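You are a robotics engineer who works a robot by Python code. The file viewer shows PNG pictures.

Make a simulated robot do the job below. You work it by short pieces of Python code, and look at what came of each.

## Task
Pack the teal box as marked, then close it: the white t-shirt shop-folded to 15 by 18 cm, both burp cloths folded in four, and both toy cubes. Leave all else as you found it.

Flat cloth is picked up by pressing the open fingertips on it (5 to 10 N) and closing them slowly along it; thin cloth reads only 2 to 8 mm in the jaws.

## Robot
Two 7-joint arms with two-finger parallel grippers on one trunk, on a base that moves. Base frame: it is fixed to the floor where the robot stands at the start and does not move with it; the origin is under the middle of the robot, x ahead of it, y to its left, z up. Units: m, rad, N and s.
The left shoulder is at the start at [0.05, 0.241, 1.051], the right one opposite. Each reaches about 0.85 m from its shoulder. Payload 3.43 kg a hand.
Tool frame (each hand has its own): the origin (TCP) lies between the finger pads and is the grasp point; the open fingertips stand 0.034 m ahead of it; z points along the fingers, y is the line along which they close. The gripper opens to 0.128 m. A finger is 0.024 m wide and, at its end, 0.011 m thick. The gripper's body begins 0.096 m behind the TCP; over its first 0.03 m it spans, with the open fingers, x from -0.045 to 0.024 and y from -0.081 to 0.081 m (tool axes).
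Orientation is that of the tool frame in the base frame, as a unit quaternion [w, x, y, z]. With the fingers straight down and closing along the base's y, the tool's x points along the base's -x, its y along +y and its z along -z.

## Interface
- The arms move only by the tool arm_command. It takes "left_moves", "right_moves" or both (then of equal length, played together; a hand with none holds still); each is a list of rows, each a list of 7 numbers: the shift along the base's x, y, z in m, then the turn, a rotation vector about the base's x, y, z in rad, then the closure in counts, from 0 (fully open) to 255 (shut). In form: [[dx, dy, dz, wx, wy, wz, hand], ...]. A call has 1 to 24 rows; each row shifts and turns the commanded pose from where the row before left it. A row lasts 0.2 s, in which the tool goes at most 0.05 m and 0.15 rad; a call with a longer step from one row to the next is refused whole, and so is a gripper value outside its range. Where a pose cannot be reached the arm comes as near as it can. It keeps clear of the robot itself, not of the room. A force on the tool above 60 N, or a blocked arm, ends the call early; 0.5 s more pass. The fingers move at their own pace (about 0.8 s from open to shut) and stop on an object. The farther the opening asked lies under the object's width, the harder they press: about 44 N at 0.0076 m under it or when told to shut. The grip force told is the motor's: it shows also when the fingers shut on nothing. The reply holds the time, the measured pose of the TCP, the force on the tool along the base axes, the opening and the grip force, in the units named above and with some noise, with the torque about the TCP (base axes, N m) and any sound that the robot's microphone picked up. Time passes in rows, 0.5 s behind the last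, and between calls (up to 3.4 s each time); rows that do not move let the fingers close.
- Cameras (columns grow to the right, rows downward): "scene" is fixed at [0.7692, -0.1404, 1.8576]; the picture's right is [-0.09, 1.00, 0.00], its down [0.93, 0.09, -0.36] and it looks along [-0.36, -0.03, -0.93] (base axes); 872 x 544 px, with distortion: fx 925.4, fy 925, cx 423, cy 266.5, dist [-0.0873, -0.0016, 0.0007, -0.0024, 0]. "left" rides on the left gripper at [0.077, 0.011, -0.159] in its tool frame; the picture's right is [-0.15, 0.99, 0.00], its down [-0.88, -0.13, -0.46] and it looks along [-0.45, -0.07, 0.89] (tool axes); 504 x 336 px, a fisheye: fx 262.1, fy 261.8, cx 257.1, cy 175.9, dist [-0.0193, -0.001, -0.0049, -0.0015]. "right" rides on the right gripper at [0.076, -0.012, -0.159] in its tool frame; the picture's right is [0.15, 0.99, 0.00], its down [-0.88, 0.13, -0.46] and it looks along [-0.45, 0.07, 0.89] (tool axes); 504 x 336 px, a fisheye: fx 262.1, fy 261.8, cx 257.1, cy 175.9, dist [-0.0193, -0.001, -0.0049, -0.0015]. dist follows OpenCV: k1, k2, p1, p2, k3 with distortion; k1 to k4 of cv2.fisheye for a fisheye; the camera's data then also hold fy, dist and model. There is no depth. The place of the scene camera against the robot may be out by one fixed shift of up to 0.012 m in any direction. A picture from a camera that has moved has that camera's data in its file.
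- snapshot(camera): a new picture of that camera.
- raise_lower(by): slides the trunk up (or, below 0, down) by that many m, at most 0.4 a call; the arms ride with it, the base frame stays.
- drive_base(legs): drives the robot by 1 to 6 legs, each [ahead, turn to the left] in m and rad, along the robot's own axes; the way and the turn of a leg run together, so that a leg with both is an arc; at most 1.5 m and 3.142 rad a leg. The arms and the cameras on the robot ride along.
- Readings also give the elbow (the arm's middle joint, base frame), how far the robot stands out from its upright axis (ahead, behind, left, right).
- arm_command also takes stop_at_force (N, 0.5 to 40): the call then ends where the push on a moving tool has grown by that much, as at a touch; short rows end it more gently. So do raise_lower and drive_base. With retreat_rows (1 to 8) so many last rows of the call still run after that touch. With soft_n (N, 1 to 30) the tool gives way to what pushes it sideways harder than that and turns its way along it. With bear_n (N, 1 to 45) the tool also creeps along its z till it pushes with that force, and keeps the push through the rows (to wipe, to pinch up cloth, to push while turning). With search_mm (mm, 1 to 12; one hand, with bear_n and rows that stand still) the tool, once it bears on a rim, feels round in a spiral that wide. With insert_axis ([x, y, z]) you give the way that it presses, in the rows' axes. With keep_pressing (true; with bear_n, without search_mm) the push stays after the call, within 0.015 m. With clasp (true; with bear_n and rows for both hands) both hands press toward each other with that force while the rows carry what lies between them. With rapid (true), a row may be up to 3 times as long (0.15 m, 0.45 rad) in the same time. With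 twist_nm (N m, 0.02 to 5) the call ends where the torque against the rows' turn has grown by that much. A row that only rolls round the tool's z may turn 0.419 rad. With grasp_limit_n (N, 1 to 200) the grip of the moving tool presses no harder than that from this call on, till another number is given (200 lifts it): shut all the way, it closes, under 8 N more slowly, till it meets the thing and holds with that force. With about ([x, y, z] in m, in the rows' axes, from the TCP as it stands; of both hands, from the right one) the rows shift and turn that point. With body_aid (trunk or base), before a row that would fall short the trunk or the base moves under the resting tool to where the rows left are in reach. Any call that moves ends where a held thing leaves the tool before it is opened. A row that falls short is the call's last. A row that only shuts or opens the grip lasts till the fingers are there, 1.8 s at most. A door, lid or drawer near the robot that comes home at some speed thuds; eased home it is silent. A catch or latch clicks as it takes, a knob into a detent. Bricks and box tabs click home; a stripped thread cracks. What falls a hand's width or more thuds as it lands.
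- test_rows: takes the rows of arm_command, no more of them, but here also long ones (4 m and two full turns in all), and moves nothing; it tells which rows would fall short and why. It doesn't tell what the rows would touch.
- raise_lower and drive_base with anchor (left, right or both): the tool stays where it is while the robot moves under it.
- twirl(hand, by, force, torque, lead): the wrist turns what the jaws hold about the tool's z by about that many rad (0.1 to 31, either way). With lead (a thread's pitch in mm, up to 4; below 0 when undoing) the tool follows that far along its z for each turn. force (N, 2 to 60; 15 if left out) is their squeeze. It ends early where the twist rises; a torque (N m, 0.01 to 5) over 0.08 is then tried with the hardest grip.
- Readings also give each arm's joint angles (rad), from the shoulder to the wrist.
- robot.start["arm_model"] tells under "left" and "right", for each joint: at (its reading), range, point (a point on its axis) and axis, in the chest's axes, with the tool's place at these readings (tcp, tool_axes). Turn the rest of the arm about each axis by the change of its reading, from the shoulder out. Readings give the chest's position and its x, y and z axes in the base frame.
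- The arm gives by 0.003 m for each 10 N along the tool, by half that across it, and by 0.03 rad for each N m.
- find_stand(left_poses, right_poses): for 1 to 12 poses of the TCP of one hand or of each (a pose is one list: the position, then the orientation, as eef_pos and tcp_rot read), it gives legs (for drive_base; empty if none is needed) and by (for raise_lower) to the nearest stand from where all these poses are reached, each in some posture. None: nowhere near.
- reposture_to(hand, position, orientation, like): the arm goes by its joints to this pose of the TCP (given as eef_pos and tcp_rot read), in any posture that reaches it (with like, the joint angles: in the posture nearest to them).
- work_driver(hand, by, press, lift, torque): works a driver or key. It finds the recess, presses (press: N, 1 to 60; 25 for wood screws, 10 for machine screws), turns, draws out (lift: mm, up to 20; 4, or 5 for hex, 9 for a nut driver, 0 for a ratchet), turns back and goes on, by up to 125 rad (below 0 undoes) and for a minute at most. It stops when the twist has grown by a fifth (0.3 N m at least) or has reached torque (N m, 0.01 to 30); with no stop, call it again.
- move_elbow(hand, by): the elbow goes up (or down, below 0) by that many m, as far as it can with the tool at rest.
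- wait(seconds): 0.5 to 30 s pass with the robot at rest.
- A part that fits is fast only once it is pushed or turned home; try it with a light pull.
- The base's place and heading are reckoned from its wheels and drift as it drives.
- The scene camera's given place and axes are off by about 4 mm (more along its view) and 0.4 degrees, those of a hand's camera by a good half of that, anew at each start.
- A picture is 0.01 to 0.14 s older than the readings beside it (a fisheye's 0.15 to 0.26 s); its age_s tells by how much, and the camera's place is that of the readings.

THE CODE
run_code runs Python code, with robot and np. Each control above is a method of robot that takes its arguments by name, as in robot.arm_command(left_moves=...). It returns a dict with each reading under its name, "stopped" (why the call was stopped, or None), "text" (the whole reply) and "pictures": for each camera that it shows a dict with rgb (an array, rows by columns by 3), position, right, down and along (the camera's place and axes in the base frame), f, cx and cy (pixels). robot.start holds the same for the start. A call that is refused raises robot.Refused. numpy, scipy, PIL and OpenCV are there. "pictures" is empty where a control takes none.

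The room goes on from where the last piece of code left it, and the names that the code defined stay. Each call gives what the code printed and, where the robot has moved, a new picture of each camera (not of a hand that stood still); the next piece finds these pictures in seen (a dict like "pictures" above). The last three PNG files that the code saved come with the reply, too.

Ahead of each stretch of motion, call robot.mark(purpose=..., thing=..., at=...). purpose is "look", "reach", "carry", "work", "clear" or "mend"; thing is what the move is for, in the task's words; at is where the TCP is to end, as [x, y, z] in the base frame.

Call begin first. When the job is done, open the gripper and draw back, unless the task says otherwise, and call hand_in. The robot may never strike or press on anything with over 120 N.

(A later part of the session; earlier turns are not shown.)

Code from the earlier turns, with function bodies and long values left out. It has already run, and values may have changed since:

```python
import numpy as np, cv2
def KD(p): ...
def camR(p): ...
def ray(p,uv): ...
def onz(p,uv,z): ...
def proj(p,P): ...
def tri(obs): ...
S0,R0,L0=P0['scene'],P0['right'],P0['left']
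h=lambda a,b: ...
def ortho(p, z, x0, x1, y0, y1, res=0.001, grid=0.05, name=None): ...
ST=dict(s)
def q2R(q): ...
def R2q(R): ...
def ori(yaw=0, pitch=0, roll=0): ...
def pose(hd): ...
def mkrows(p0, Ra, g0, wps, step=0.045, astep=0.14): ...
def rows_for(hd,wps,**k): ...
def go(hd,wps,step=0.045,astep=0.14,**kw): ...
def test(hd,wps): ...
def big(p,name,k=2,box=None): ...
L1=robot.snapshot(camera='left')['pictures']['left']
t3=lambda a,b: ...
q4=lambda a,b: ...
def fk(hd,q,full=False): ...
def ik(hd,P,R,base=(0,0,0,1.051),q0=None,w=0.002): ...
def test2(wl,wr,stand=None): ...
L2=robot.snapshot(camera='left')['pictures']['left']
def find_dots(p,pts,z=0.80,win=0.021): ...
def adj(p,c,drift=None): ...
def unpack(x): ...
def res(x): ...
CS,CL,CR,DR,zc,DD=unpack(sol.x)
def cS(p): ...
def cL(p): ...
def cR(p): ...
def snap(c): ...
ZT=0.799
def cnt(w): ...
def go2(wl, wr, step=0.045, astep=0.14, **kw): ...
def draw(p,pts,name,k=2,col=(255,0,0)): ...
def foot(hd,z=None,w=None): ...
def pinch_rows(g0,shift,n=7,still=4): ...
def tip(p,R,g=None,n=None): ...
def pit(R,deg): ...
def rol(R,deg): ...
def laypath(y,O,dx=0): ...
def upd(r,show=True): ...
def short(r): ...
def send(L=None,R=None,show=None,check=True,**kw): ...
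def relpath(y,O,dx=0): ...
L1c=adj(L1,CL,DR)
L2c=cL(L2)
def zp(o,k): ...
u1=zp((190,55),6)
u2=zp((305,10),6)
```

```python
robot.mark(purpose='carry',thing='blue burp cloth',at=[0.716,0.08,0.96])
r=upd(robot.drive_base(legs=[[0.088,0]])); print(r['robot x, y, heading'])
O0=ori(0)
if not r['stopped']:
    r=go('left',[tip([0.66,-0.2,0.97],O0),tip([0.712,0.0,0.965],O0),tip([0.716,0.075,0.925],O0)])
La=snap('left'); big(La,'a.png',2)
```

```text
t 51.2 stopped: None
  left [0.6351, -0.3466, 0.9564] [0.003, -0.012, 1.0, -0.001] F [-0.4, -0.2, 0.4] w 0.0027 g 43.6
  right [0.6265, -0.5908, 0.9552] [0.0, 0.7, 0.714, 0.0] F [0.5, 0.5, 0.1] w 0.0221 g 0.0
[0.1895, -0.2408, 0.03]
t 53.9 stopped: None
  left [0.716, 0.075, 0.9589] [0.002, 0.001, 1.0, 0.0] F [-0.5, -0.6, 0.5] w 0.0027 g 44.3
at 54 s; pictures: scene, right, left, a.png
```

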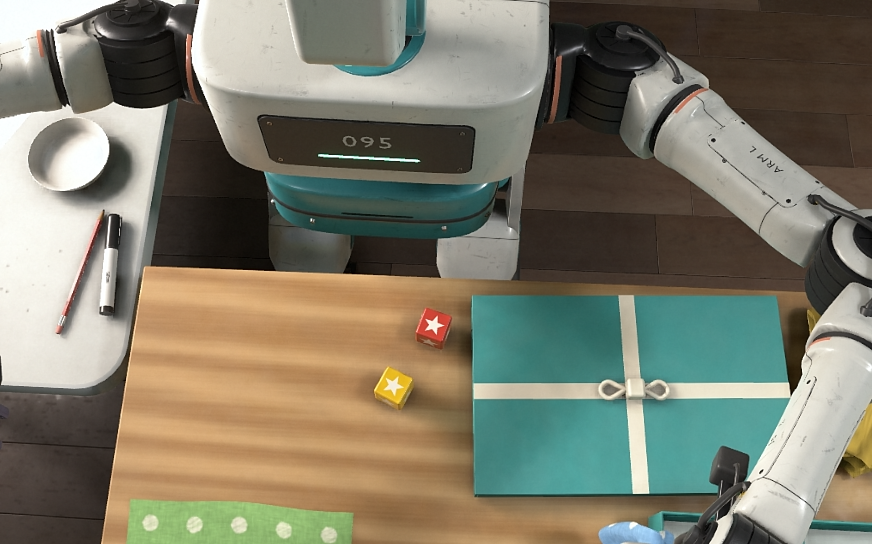

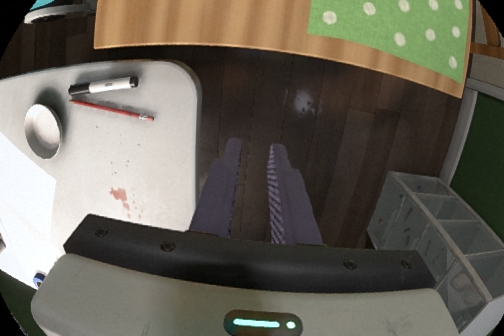

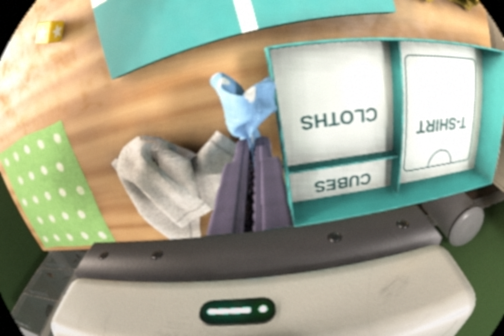

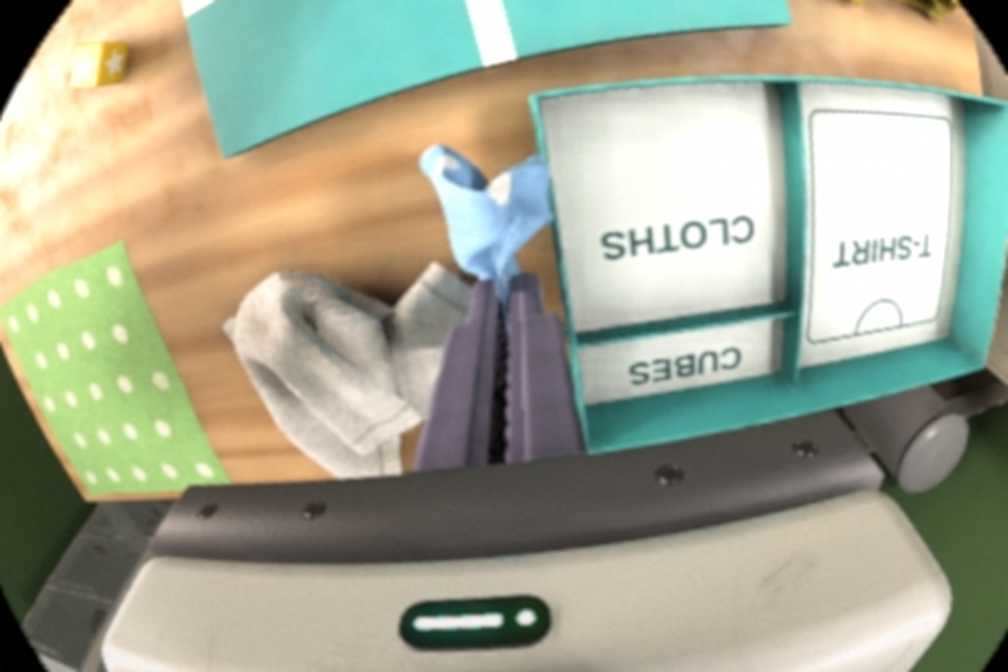

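```python
L3=La
print('rim',onz(La,[h(530,96),h(587,451)],0.855),'lid',onz(La,[h(223,157)],0.815),'green',onz(La,[h(122,241)],0.801))
robot.mark(purpose='carry',thing='blue burp cloth',at=[0.716,0.228,0.86])
r=go('left',[tip([0.716,0.125,0.895],rol(O0,-8)),tip([0.716,0.18,0.858],rol(O0,-18)),tip([0.716,0.214,0.83],rol(O0,-28))],step=0.018)
La=snap('left'); big(La,'a.png',2)
```

```text
rim [[0.6387 0.0945 0.855 ]
 [0.8554 0.1003 0.855 ]] lid [[ 0.6297 -0.1012  0.815 ]] green [[ 0.661  -0.2274  0.801 ]]
Traceback (most recent call last):
  File "code28", line 5, in <module>
    r=go('left',[tip([0.716,0.125,0.895],rol(O0,-8)),tip([0.716,0.18,0.858],rol(O0,-18)),tip([0.716,0.214,0.83],rol(O0,-28))],step=0.018)
  File "code4", line 53, in go
    return send(L=rows,**kw) if hd=='left' else send(R=rows,**kw)
           ~~~~^^^^^^^^^^^^^
  File "code22", line 20, in send
    if 'every row is in reach' not in t: raise RuntimeError(f'chunk {i}: '+t)
                                         ^^^^^^^^^^^^^^^^^^^^^^^^^^^^^^^^^^^^
RuntimeError: chunk 0: left hand would fall short: row 8, 9, 10, 11 (row 8: joint 7 at its end (1 is at the shoulder); short by 0.005 m and 0.017 rad; another posture of the arm reaches the last pose; with body_aid the robot looks for a place from which the rows are in reach)
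at 54 s; pictures: scene
```

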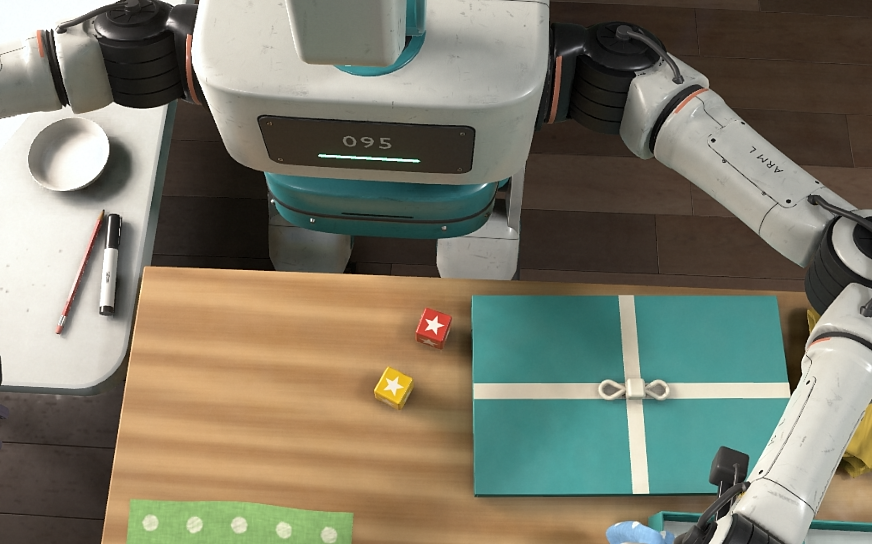

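```python
print(ST['left_joint angles'],ST['left_elbow'])
def tst(hd,wps,**k):
    rows=rows_for(hd,wps,**k); t=robot.test_rows(**{hd+'_moves':rows[:24]})['text']; return len(rows),t[:170]
for yw,pt,ro in [(0,0,-15),(4,0,-15),(4,5,-20),(0,8,-20),(6,6,-25),(3,10,-25)]:
    f=lambda k: rol(pit(ori(yw*k),pt*k),ro*k)
    print(yw,pt,ro,tst('left',[tip([0.716,0.125,0.895],f(.3)),tip([0.716,0.18,0.858],f(.65)),tip([0.716,0.214,0.83],f(1)),tip([0.716,0.24,0.86],f(.7))],step=0.018))
```

```text
[1.901, 0.756, -1.632, 1.323, -1.379, 1.785, -2.597] [0.456, 0.21, 1.126]
0 0 -15 (14, 'left hand would fall short: row 10, 11, 12, 13, 14 (row 10: joint 7 at its end (1 is at the shoulder); short by 0.014 m and 0.035 rad; another posture of the arm reaches ')
4 0 -15 (14, 'left hand would fall short: row 11, 12, 13, 14 (row 11: joint 7 at its end (1 is at the shoulder); short by 0.013 m and 0.017 rad; another posture of the arm reaches the ')
4 5 -20 (14, 'left hand would fall short: row 11, 12, 13, 14 (row 11: joint 7 at its end (1 is at the shoulder); short by 0.014 m and 0.035 rad; another posture of the arm reaches the ')
0 8 -20 (14, 'left hand would fall short: row 10, 11, 12, 13, 14 (row 10: joint 7 at its end (1 is at the shoulder); short by 0.005 m and 0.017 rad; another posture of the arm reaches ')
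6 6 -25 (14, 'left hand would fall short: row 11, 12, 13, 14 (row 11: joint 7 at its end (1 is at the shoulder); short by 0.015 m and 0.052 rad; another posture of the arm reaches the ')
3 10 -25 (14, 'left hand would fall short: row 11, 12, 13, 14 (row 11: joint 7 at its end (1 is at the shoulder); short by 0.015 m and 0.052 rad; another posture of the arm reaches the ')
at 56 s; pictures: scene
```

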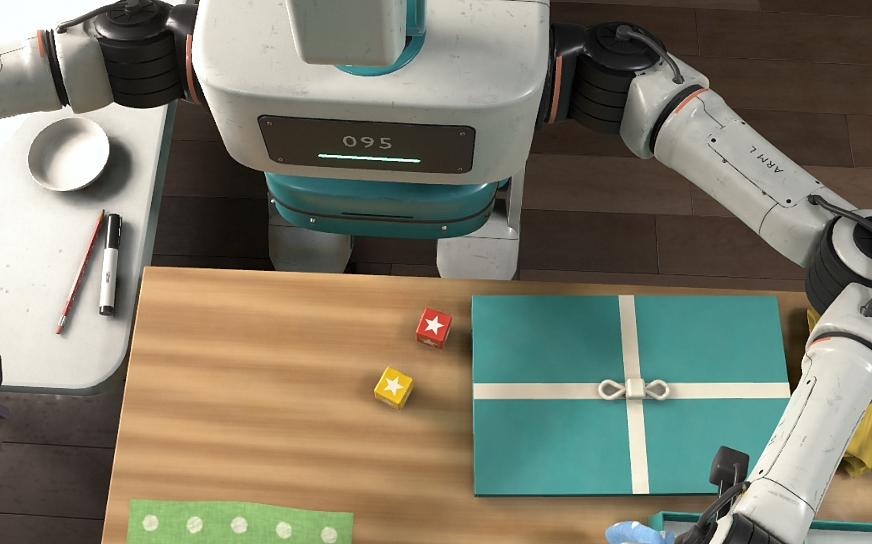

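```python
O9=ori(90)
robot.mark(purpose='carry',thing='blue burp cloth',at=[0.68,0.177,0.858])
r=go('left',[tip([0.73,0.08,0.965],pit(ori(25),4)),tip([0.80,0.177,0.965],pit(O9,16)),tip([0.82,0.177,0.912],pit(O9,18))],step=0.03)
La=snap('left'); big(La,'a.png',2)
r=go('left',[tip([0.77,0.177,0.888],pit(O9,19)),tip([0.725,0.177,0.853],pit(O9,20)),tip([0.692,0.177,0.828],pit(O9,21))],step=0.018)
La=snap('left'); big(La,'b.png',2)
```

```text
t 59.7 stopped: None
  left [0.8093, 0.1769, 0.9445] [-0.112, 0.699, -0.697, 0.113] F [-1.0, -1.4, 1.0] w 0.0027 g 43.5
t 62.5 stopped: None
  left [0.68, 0.177, 0.8598] [-0.125, 0.696, -0.696, 0.127] F [0.8, 0.0, 0.6] w 0.0027 g 43.7
at 63 s; pictures: scene, left, a.png, b.png
```

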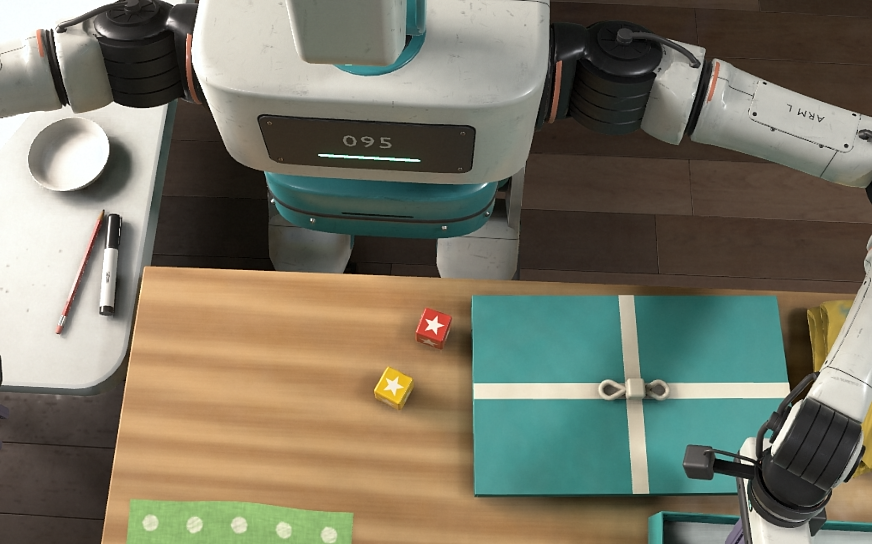

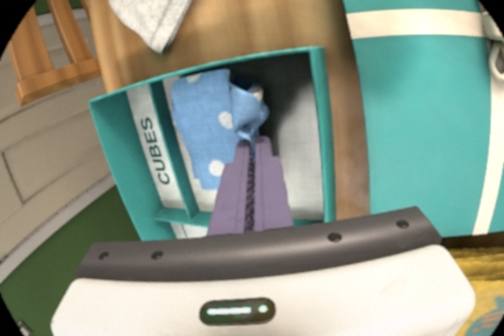

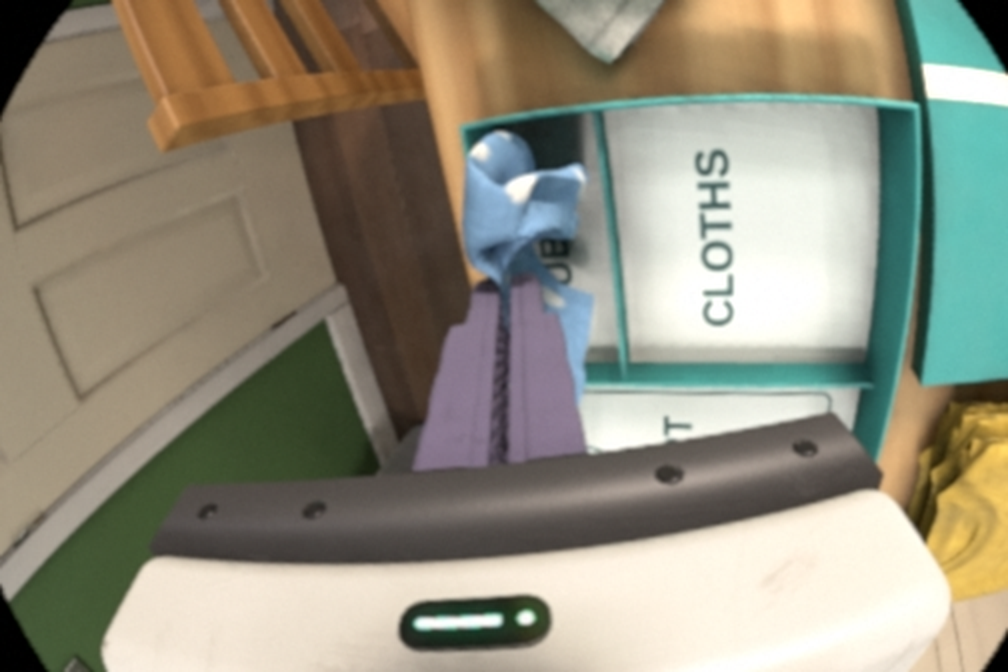

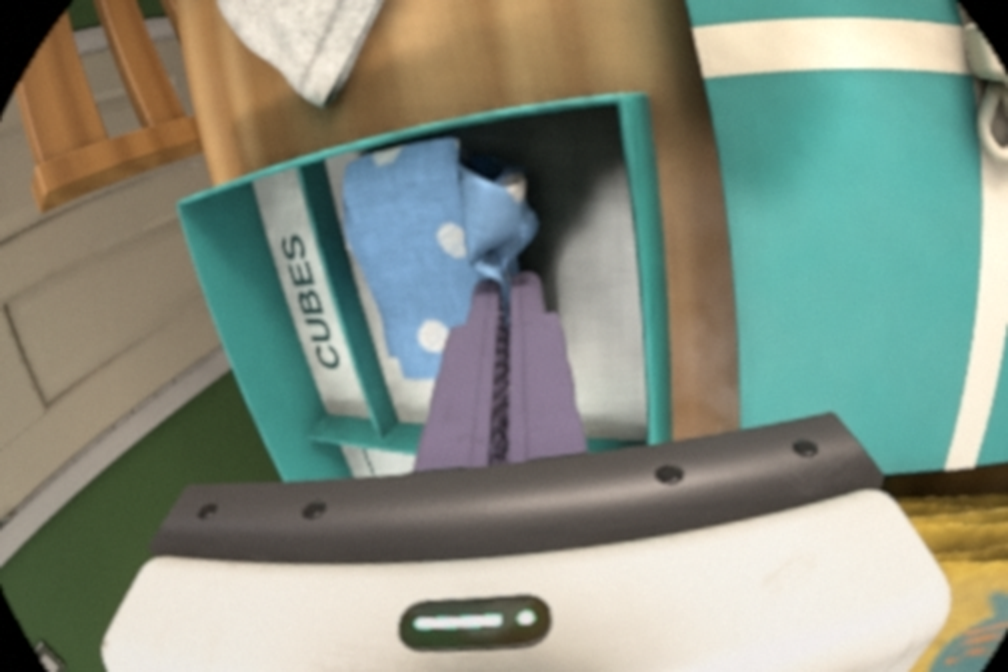

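```python
robot.mark(purpose='clear',thing='blue burp cloth',at=[0.66,0.177,0.95])
r=go('left',[tip([0.688,0.177,0.826],pit(O9,19),cnt(0.022),2),tip([0.688,0.177,0.826],pit(O9,19),None,1),tip([0.672,0.177,0.842],pit(O9,8),None,2),tip([0.668,0.177,0.875],pit(O9,4),None,2),tip([0.66,0.177,0.92],pit(O9,2),cnt(0.06),2)],step=0.025)
La=snap('left'); big(La,'b.png',2)
ortho(La,0.812,0.6,0.88,0.05,0.3,0.0004,name='a.png')
```

```text
t 64.9 stopped: None
  left [0.6584, 0.1773, 0.9547] [0.015, -0.706, 0.708, -0.013] F [2.1, 0.0, -1.8] w 0.0609 g 0.1
at 65 s; pictures: scene, left, b.png, a.png
```

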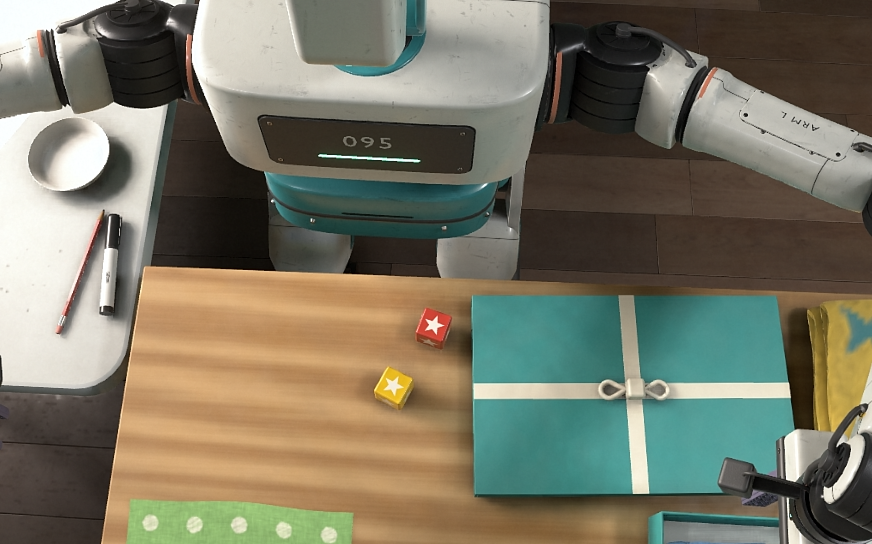

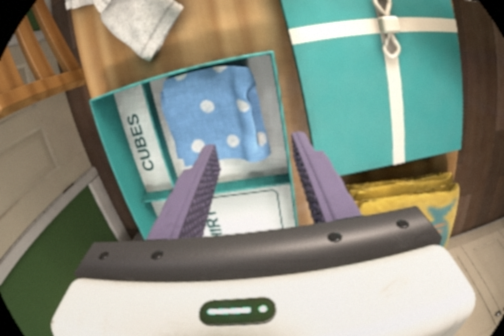

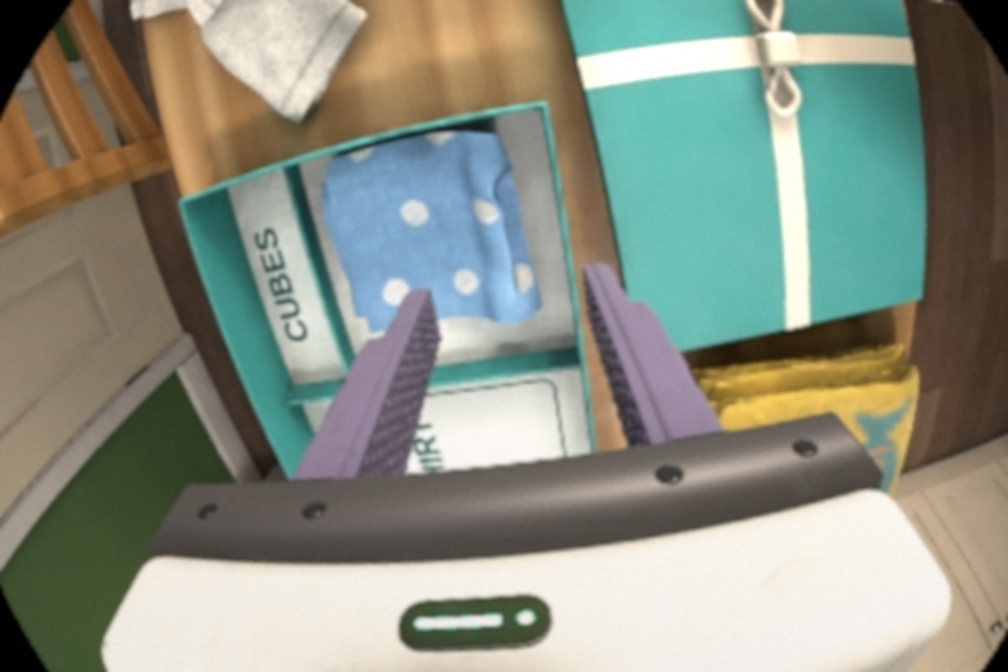

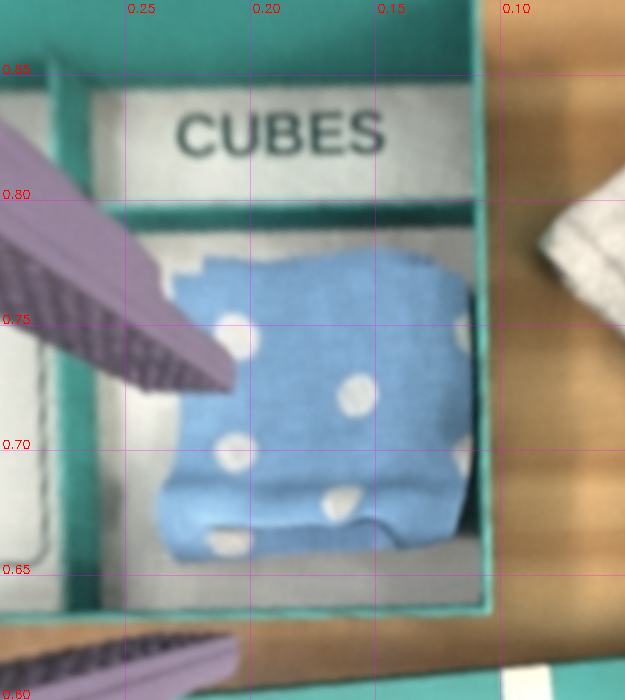

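```python
G=np.array([[0.783,y] for y in(-0.25,-0.30,-0.35,-0.40,-0.45)])
for p in (L2c,L3):
    print([(i,onz(p,uv,0.801)[0,:2].round(4)) for i,uv in find_dots(p,G,0.801)])
g=cnt(0.08)
for ro in (0,-8):
    OL,OR=rol(ori(91.3),ro),ori(-88.7)
    wl=[tip([0.75,-0.2,0.90],OL,g),tip([0.783,-0.243,0.83],OL),tip([0.783,-0.243,0.80],OL),tip([0.775,-0.243,0.86],OL,255),tip([0.74,-0.243,0.92],OL,255)]
    wr=[tip([0.76,-0.48,0.90],OR,g),tip([0.789,-0.457,0.83],OR),tip([0.789,-0.457,0.80],OR),tip([0.781,-0.457,0.86],OR,255),tip([0.746,-0.457,0.92],OR,255)]
    go2(wl,wr,step=9,astep=9,dry=True)
```

```text
[(0, array([ 0.7844, -0.248 ])), (1, array([ 0.7822, -0.2985])), (2, array([ 0.784 , -0.3491])), (3, array([ 0.7874, -0.3992])), (4, array([ 0.7891, -0.4499]))]
[(0, array([ 0.7849, -0.2439])), (1, array([ 0.7827, -0.2938])), (2, array([ 0.7846, -0.3438])), (3, array([ 0.7879, -0.3937]))]
5 every row is in reach
5 every row is in reach
at 65 s; pictures: scene
```

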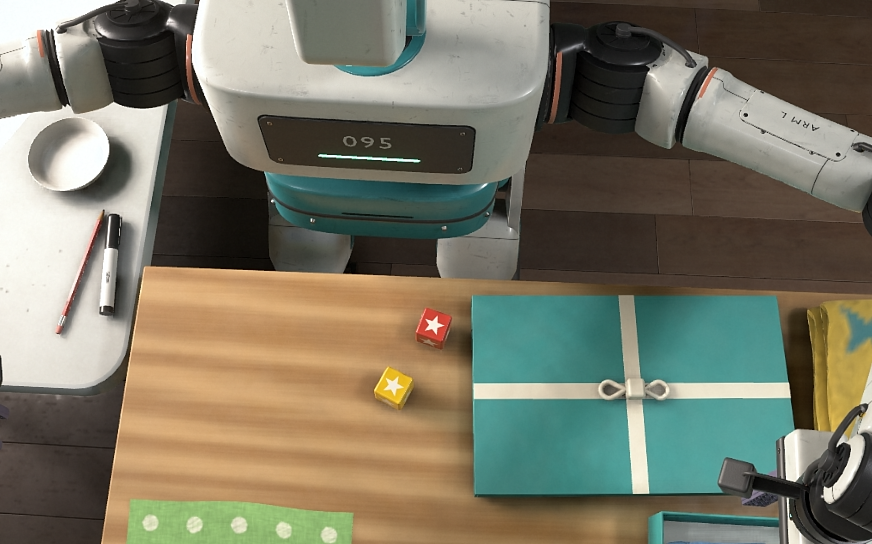

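```python
OL,OR=rol(ori(91.3),-3),ori(-88.7)
robot.mark(purpose='reach',thing='green burp cloth',at=[0.784,-0.24,0.835])
r=go2([tip([0.765,-0.19,0.905],OL,g)],[tip([0.765,-0.485,0.895],OR,g)])
L4=snap('left'); R4=snap('right')
d={}
for p in (L4,R4):
    o=[(i,onz(p,uv,0.801)[0,:2].round(4)) for i,uv in find_dots(p,G,0.801)]; print(o)
big(L4,'a.png',2)
```

```text
t 67.4 stopped: None
  left [0.7649, -0.1881, 0.9384] [0.019, 0.714, -0.699, 0.018] F [0.3, -0.6, 1.7] w 0.0808 g 0.1
  right [0.7646, -0.4845, 0.9289] [0.001, 0.7, 0.714, 0.001] F [0.5, -1.0, 0.1] w 0.0798 g 0.1
[(0, array([ 0.7871, -0.2389])), (1, array([ 0.785 , -0.2887]))]
[(3, array([ 0.7864, -0.3971])), (4, array([ 0.7885, -0.4473]))]
at 67 s; pictures: scene, right, left, a.png
```

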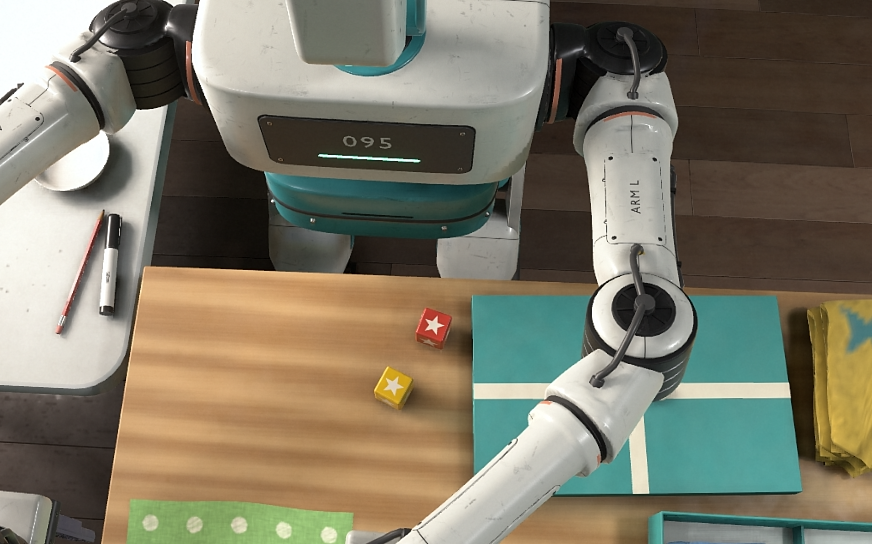

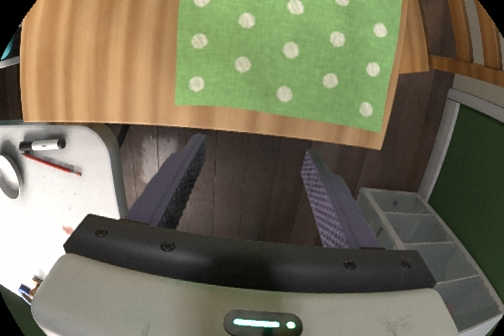

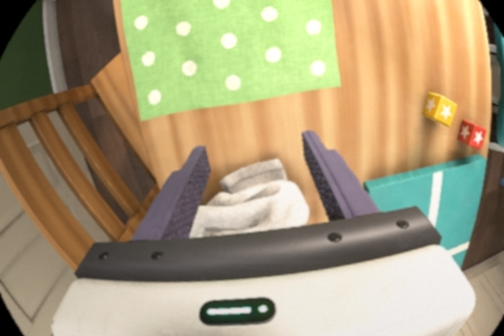

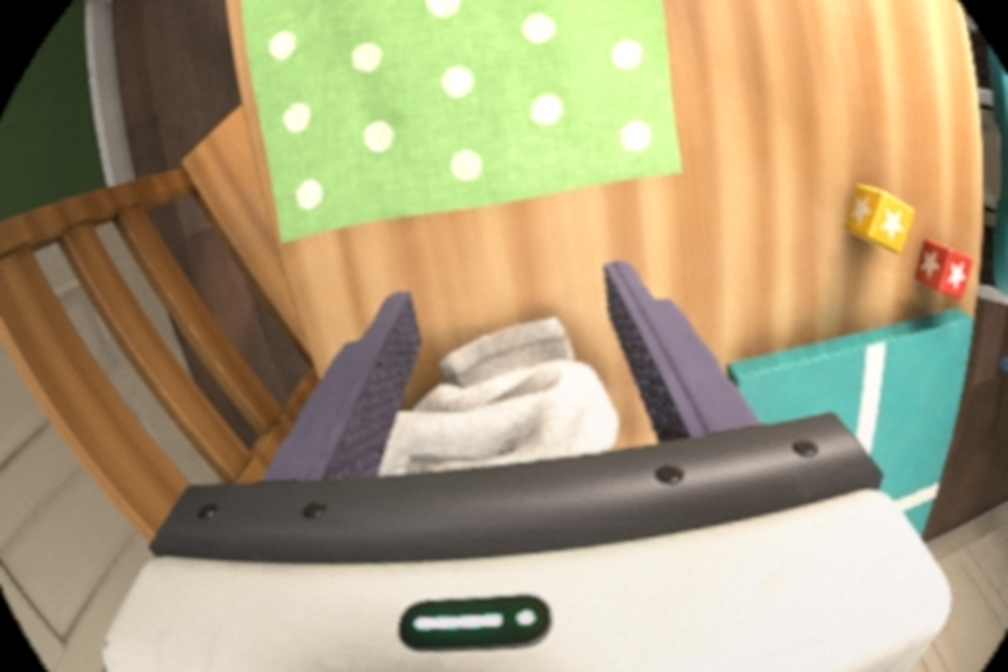

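```python
yl,yr=-0.238,-0.453
r=go2([tip([0.7855,yl,0.835],OL),tip([0.7855,yl,0.8035],OL)],[tip([0.789,yr,0.835],OR),tip([0.789,yr,0.803],OR)])
robot.mark(purpose='work',thing='green burp cloth',at=[0.786,yl,0.835])
r=send(L=pinch_rows(g,[0,0,0],n=12),R=pinch_rows(g,[0,0,0],n=12),bear_n=7)
big(snap('right'),'a.png',3,(100,20,420,260));big(snap('left'),'b.png',3,(100,20,420,260))
if ST['left_grip_force']>30 and ST['right_grip_force']>30:
    robot.mark(purpose='work',thing='green burp cloth',at=[0.745,yl,0.955])
    r=go2([tip([0.78,yl,0.865],OL),tip([0.765,yl,0.92],OL),tip([0.735,yl,0.92],ori(91.3))],[tip([0.7835,yr,0.865],OR),tip([0.7685,yr,0.92],OR),tip([0.7385,yr,0.92],OR)],step=0.025)
```

```text
t 68.5 stopped: None
  left [0.7852, -0.2367, 0.8376] [0.019, 0.715, -0.699, 0.018] F [-1.3, -1.0, 0.9] w 0.0808 g 0.0
  right [0.7899, -0.453, 0.8371] [-0.001, 0.697, 0.718, -0.002] F [0.6, 0.6, 0.7] w 0.0798 g 0.0
t 72.6 stopped: None
  left [0.7853, -0.2365, 0.8357] [0.02, 0.716, -0.698, 0.019] F [-1.4, -1.7, 5.2] w 0.0025 g 43.9
  right [0.7897, -0.4527, 0.8354] [0.001, 0.697, 0.717, 0.003] F [0.0, 1.7, 7.1] w 0.0025 g 44.5
t 74.6 stopped: None
  left [0.7352, -0.238, 0.9505] [0.001, 0.717, -0.697, 0.002] F [0.2, -2.1, 1.0] w 0.0025 g 44.1
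  right [0.7378, -0.4537, 0.9492] [-0.003, 0.7, 0.715, -0.003] F [2.2, 0.9, 0.9] w 0.0025 g 44.3
at 75 s; pictures: scene, right, left, a.png, b.png
```

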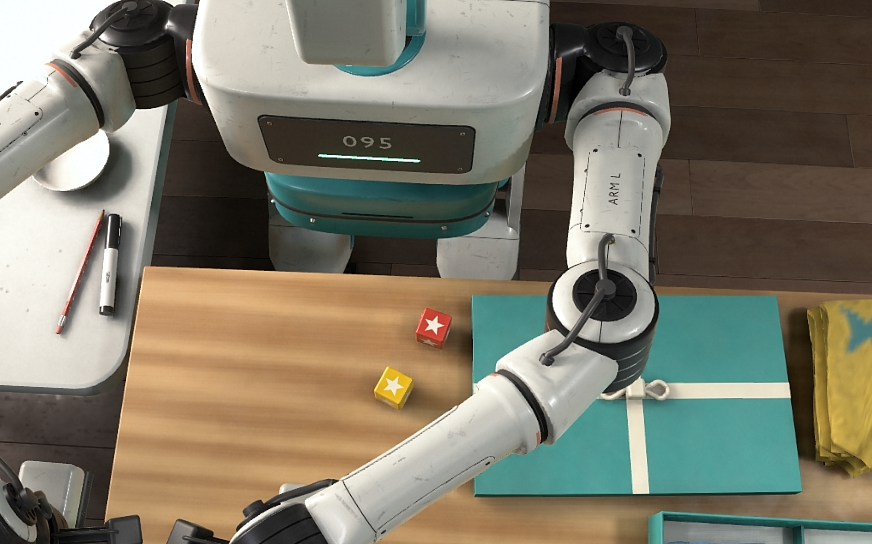

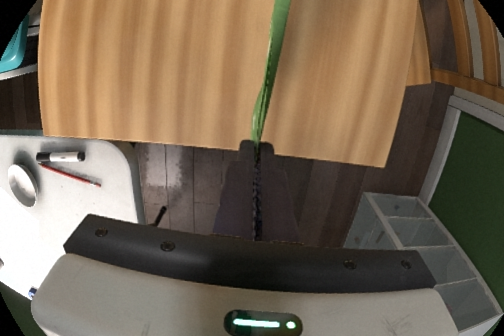

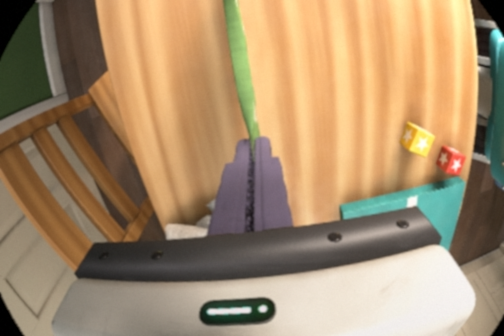

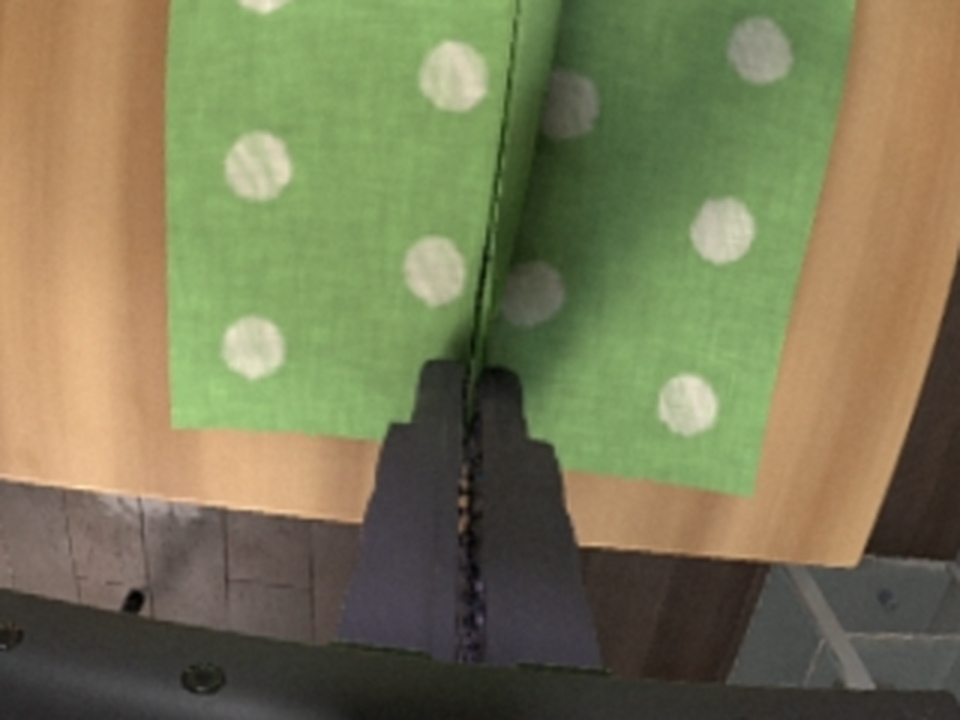

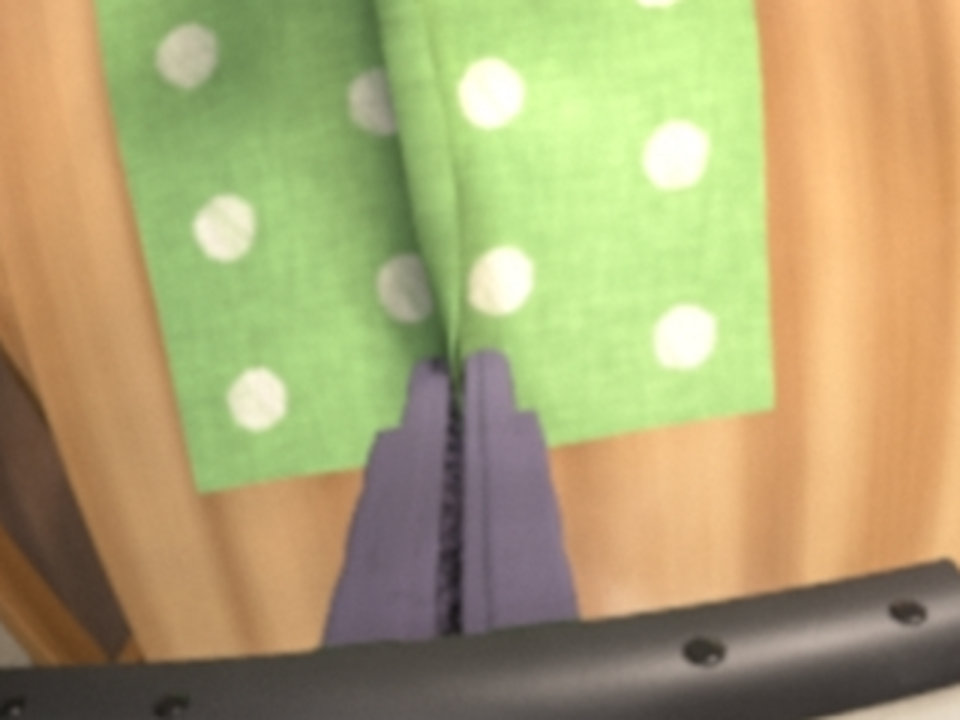

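```python
OL=ori(91.3)
def laypath(y,O,dx=0):
    return [tip([0.713+dx,y,0.885],pit(O,8)),tip([0.675+dx,y,0.845],pit(O,22)),tip([0.63+dx,y,0.817],pit(O,35))]
def relpath(y,O,dx=0):
    return [tip([0.63+dx,y,0.818],pit(O,35),cnt(0.022),2),tip([0.63+dx,y,0.818],pit(O,35),None,1),tip([0.598+dx,y,0.83],pit(O,22),None,2),tip([0.59+dx,y,0.885],pit(O,3),None,2)]
robot.mark(purpose='work',thing='green burp cloth',at=[0.61,yl,0.845])
r=go2(laypath(yl,OL),laypath(yr,OR,0.004),step=0.02)
if not short(r):
    robot.mark(purpose='clear',thing='green burp cloth',at=[0.588,yl,0.92])
    r=go2(relpath(yl,OL),relpath(yr,OR,0.004),step=0.025)
La=snap('left');Ra=snap('right')
ortho(La,ZT+.004,0.55,0.8,-0.4,-0.15,0.0005,name='a.png');ortho(Ra,ZT+.004,0.55,0.8,-0.55,-0.3,0.0005,name='b.png')
```

```text
t 77.4 stopped: None
  left [0.6108, -0.2384, 0.8454] [-0.211, 0.681, -0.669, 0.212] F [0.1, -0.8, 0.3] w 0.0025 g 43.9
  right [0.6146, -0.4526, 0.8445] [0.216, 0.667, 0.681, 0.209] F [0.9, 1.5, -0.3] w 0.0025 g 44.4
t 79.5 stopped: None
  left [0.5875, -0.2381, 0.9187] [-0.017, 0.715, -0.699, 0.021] F [-0.2, 0.2, -2.0] w 0.0225 g 0.0
  right [0.5924, -0.4539, 0.9197] [0.017, 0.699, 0.714, 0.02] F [0.4, 1.8, -0.8] w 0.0225 g 0.1
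at 79 s; pictures: scene, right, left, a.png, b.png
```

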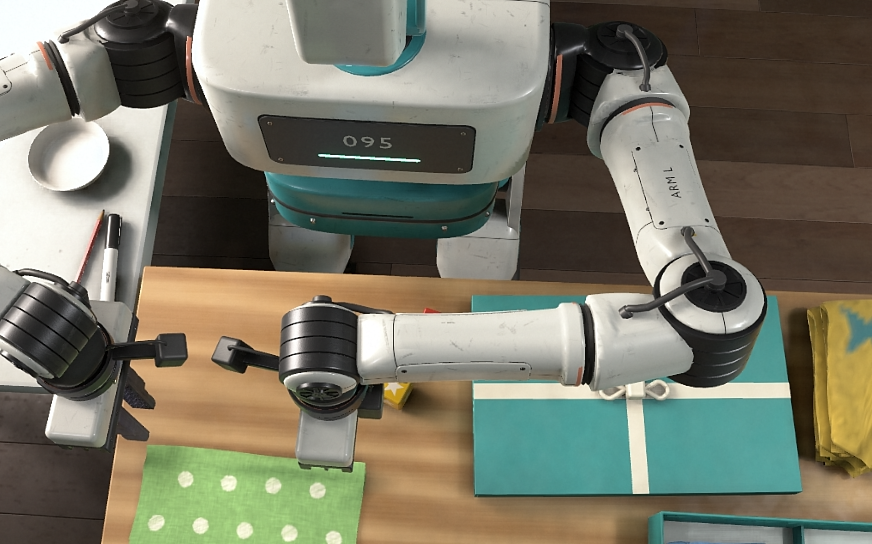

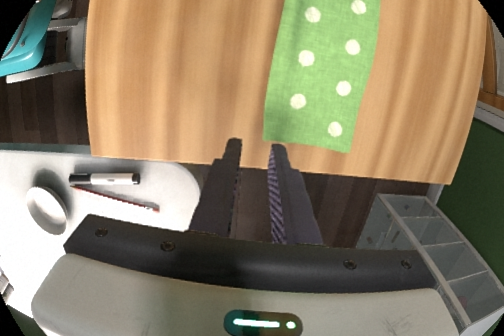

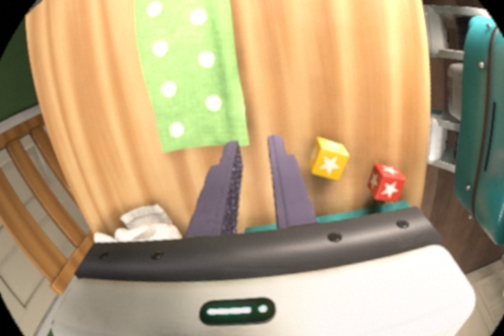

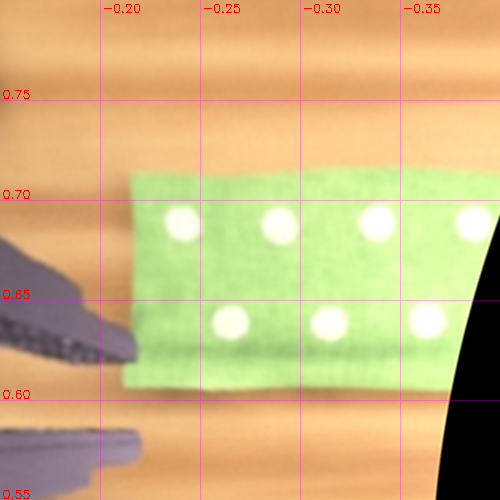

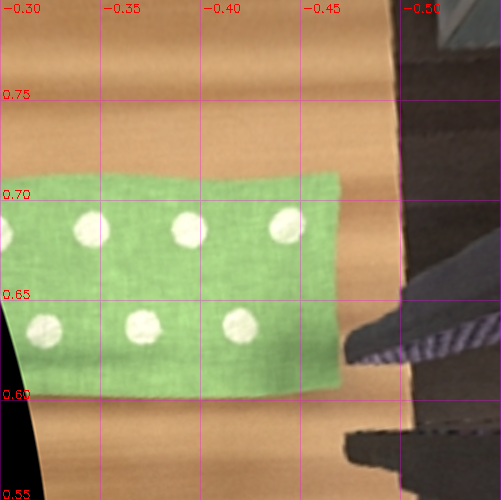

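```python
print(onz(snap('scene'),[(243,529)],0.804))
g=cnt(0.09); O1=ori(180)
pl=np.array([0.660,-0.344,0.840])
robot.mark(purpose='reach',thing='green burp cloth',at=[0.66,-0.344,0.836])
r=go2([(pl+[-0.015,0.02,0.06],ori(166),g),(pl+[0,0,0.025],O1,g),(pl,O1,g)],
      [([0.60,-0.58,0.95],OR,None),([0.605,-0.59,0.955],OR,None),([0.605,-0.59,0.955],OR,None)])
robot.mark(purpose='work',thing='green burp cloth',at=[0.66,-0.344,0.836])
r=send(L=pinch_rows(g,[0,0,0],n=13),bear_n=8)
big(snap('left'),'b.png',3,(100,20,420,260))
if ST['left_grip_force']>30:
    robot.mark(purpose='work',thing='green burp cloth',at=[0.665,-0.33,0.96])
    r=go('left',[([0.66,-0.344,0.90],None,None),([0.665,-0.33,0.96],None,None)],step=0.025)
    big(snap('left'),'a.png',3,(100,20,420,260))
```

```text
[[ 0.689  -0.3484  0.804 ]]
t 82.6 stopped: None
  left [0.6608, -0.3442, 0.8395] [0.001, 1.0, 0.002, -0.002] F [-1.9, -0.8, 1.5] w 0.0897 g 0.0
  right [0.6057, -0.5894, 0.9535] [0.0, 0.697, 0.717, -0.001] F [0.4, -0.1, -1.1] w 0.0225 g 0.1
t 87.1 stopped: None
  left [0.6614, -0.3442, 0.8355] [0.002, 1.0, 0.003, -0.003] F [-2.1, 0.3, 8.5] w 0.0027 g 37.1
t 88.8 stopped: None
  left [0.6644, -0.329, 0.9558] [0.002, 1.0, 0.002, -0.004] F [-1.1, -0.9, -0.8] w 0.0027 g 37.0
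at 89 s; pictures: scene, right, left, b.png, a.png
```

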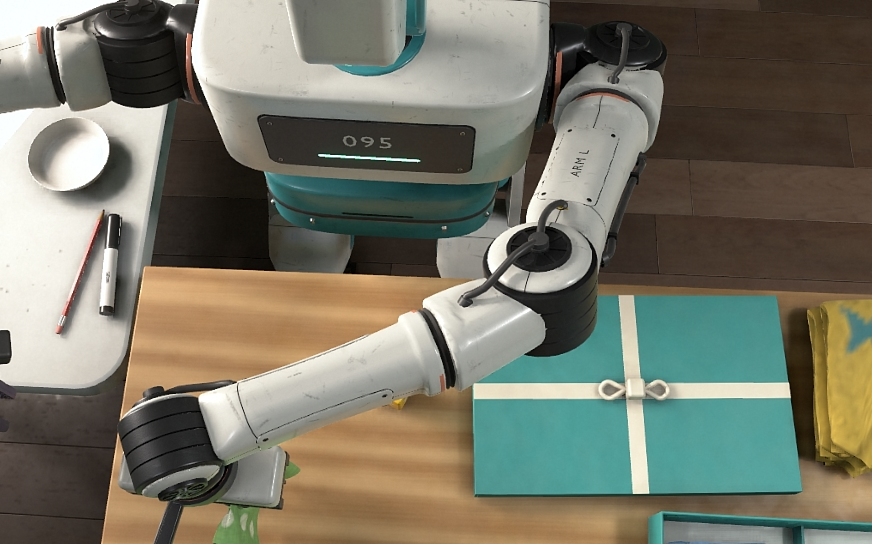

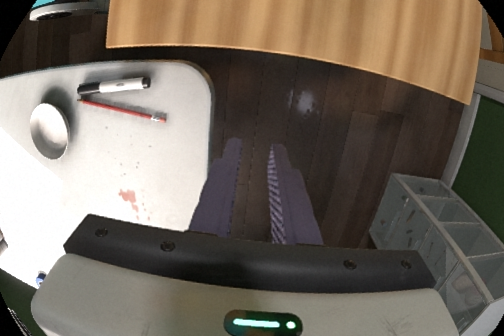

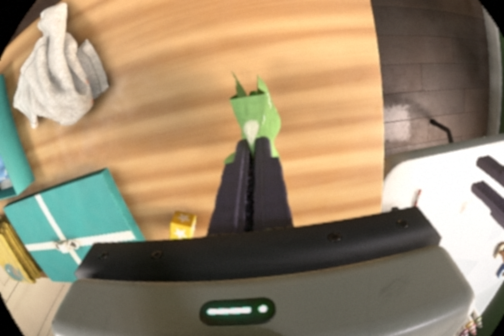

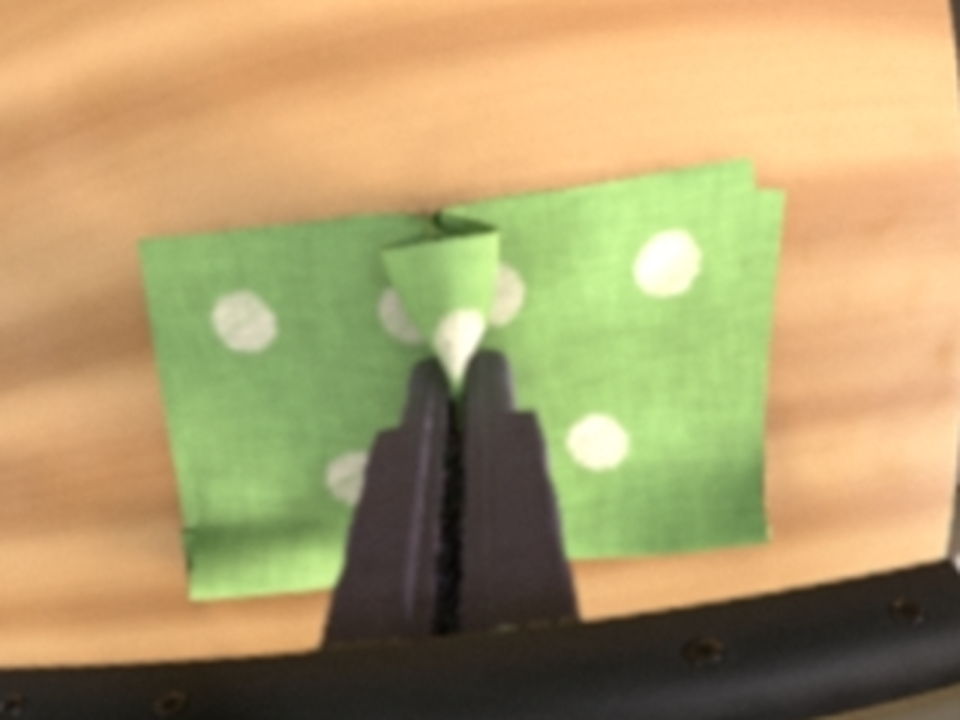

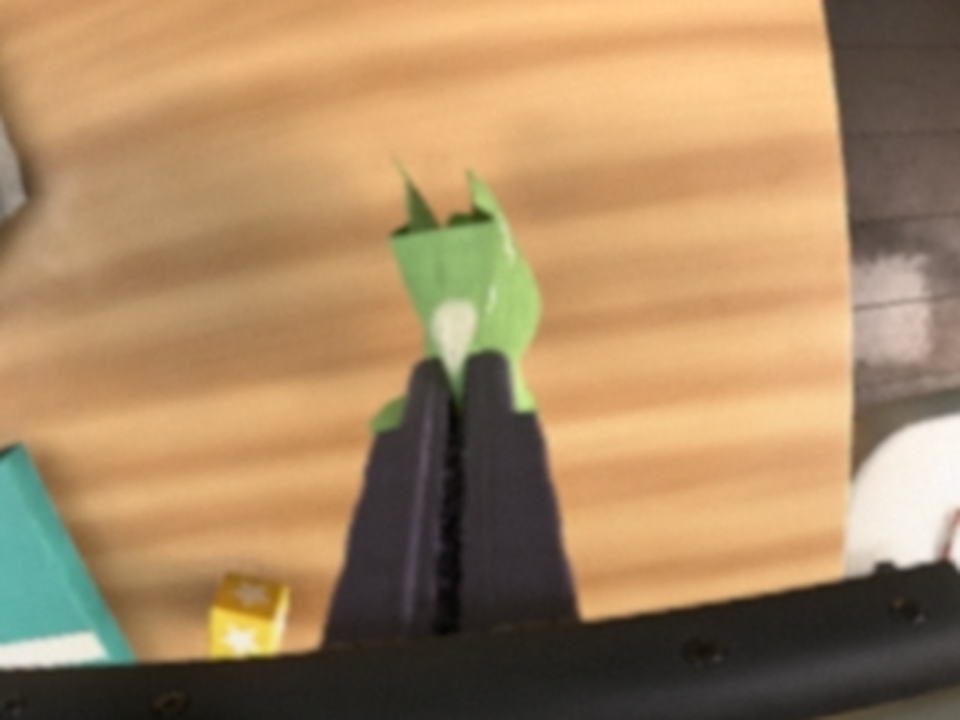

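```python
L5=snap('left')
robot.mark(purpose='carry',thing='green burp cloth',at=[0.68,0.177,0.872])
r=go('left',[tip([0.69,-0.2,0.965],pit(ori(155),3)),tip([0.80,0.177,0.968],pit(O9,16)),tip([0.82,0.177,0.914],pit(O9,18))],step=0.04)
La=snap('left'); big(La,'a.png',2)
r=go('left',[tip([0.77,0.177,0.894],pit(O9,19)),tip([0.725,0.177,0.864],pit(O9,21)),tip([0.692,0.177,0.841],pit(O9,24))],step=0.018)
La=snap('left'); big(La,'b.png',2)
```

```text
t 94.0 stopped: None
  left [0.8088, 0.1763, 0.9463] [0.113, -0.697, 0.699, -0.113] F [-2.3, 0.2, 1.9] w 0.0027 g 36.2
t 96.9 stopped: None
  left [0.6787, 0.177, 0.8722] [-0.142, 0.693, -0.691, 0.148] F [0.4, -0.1, 0.7] w 0.0027 g 37.5
at 97 s; pictures: scene, left, a.png, b.png
```

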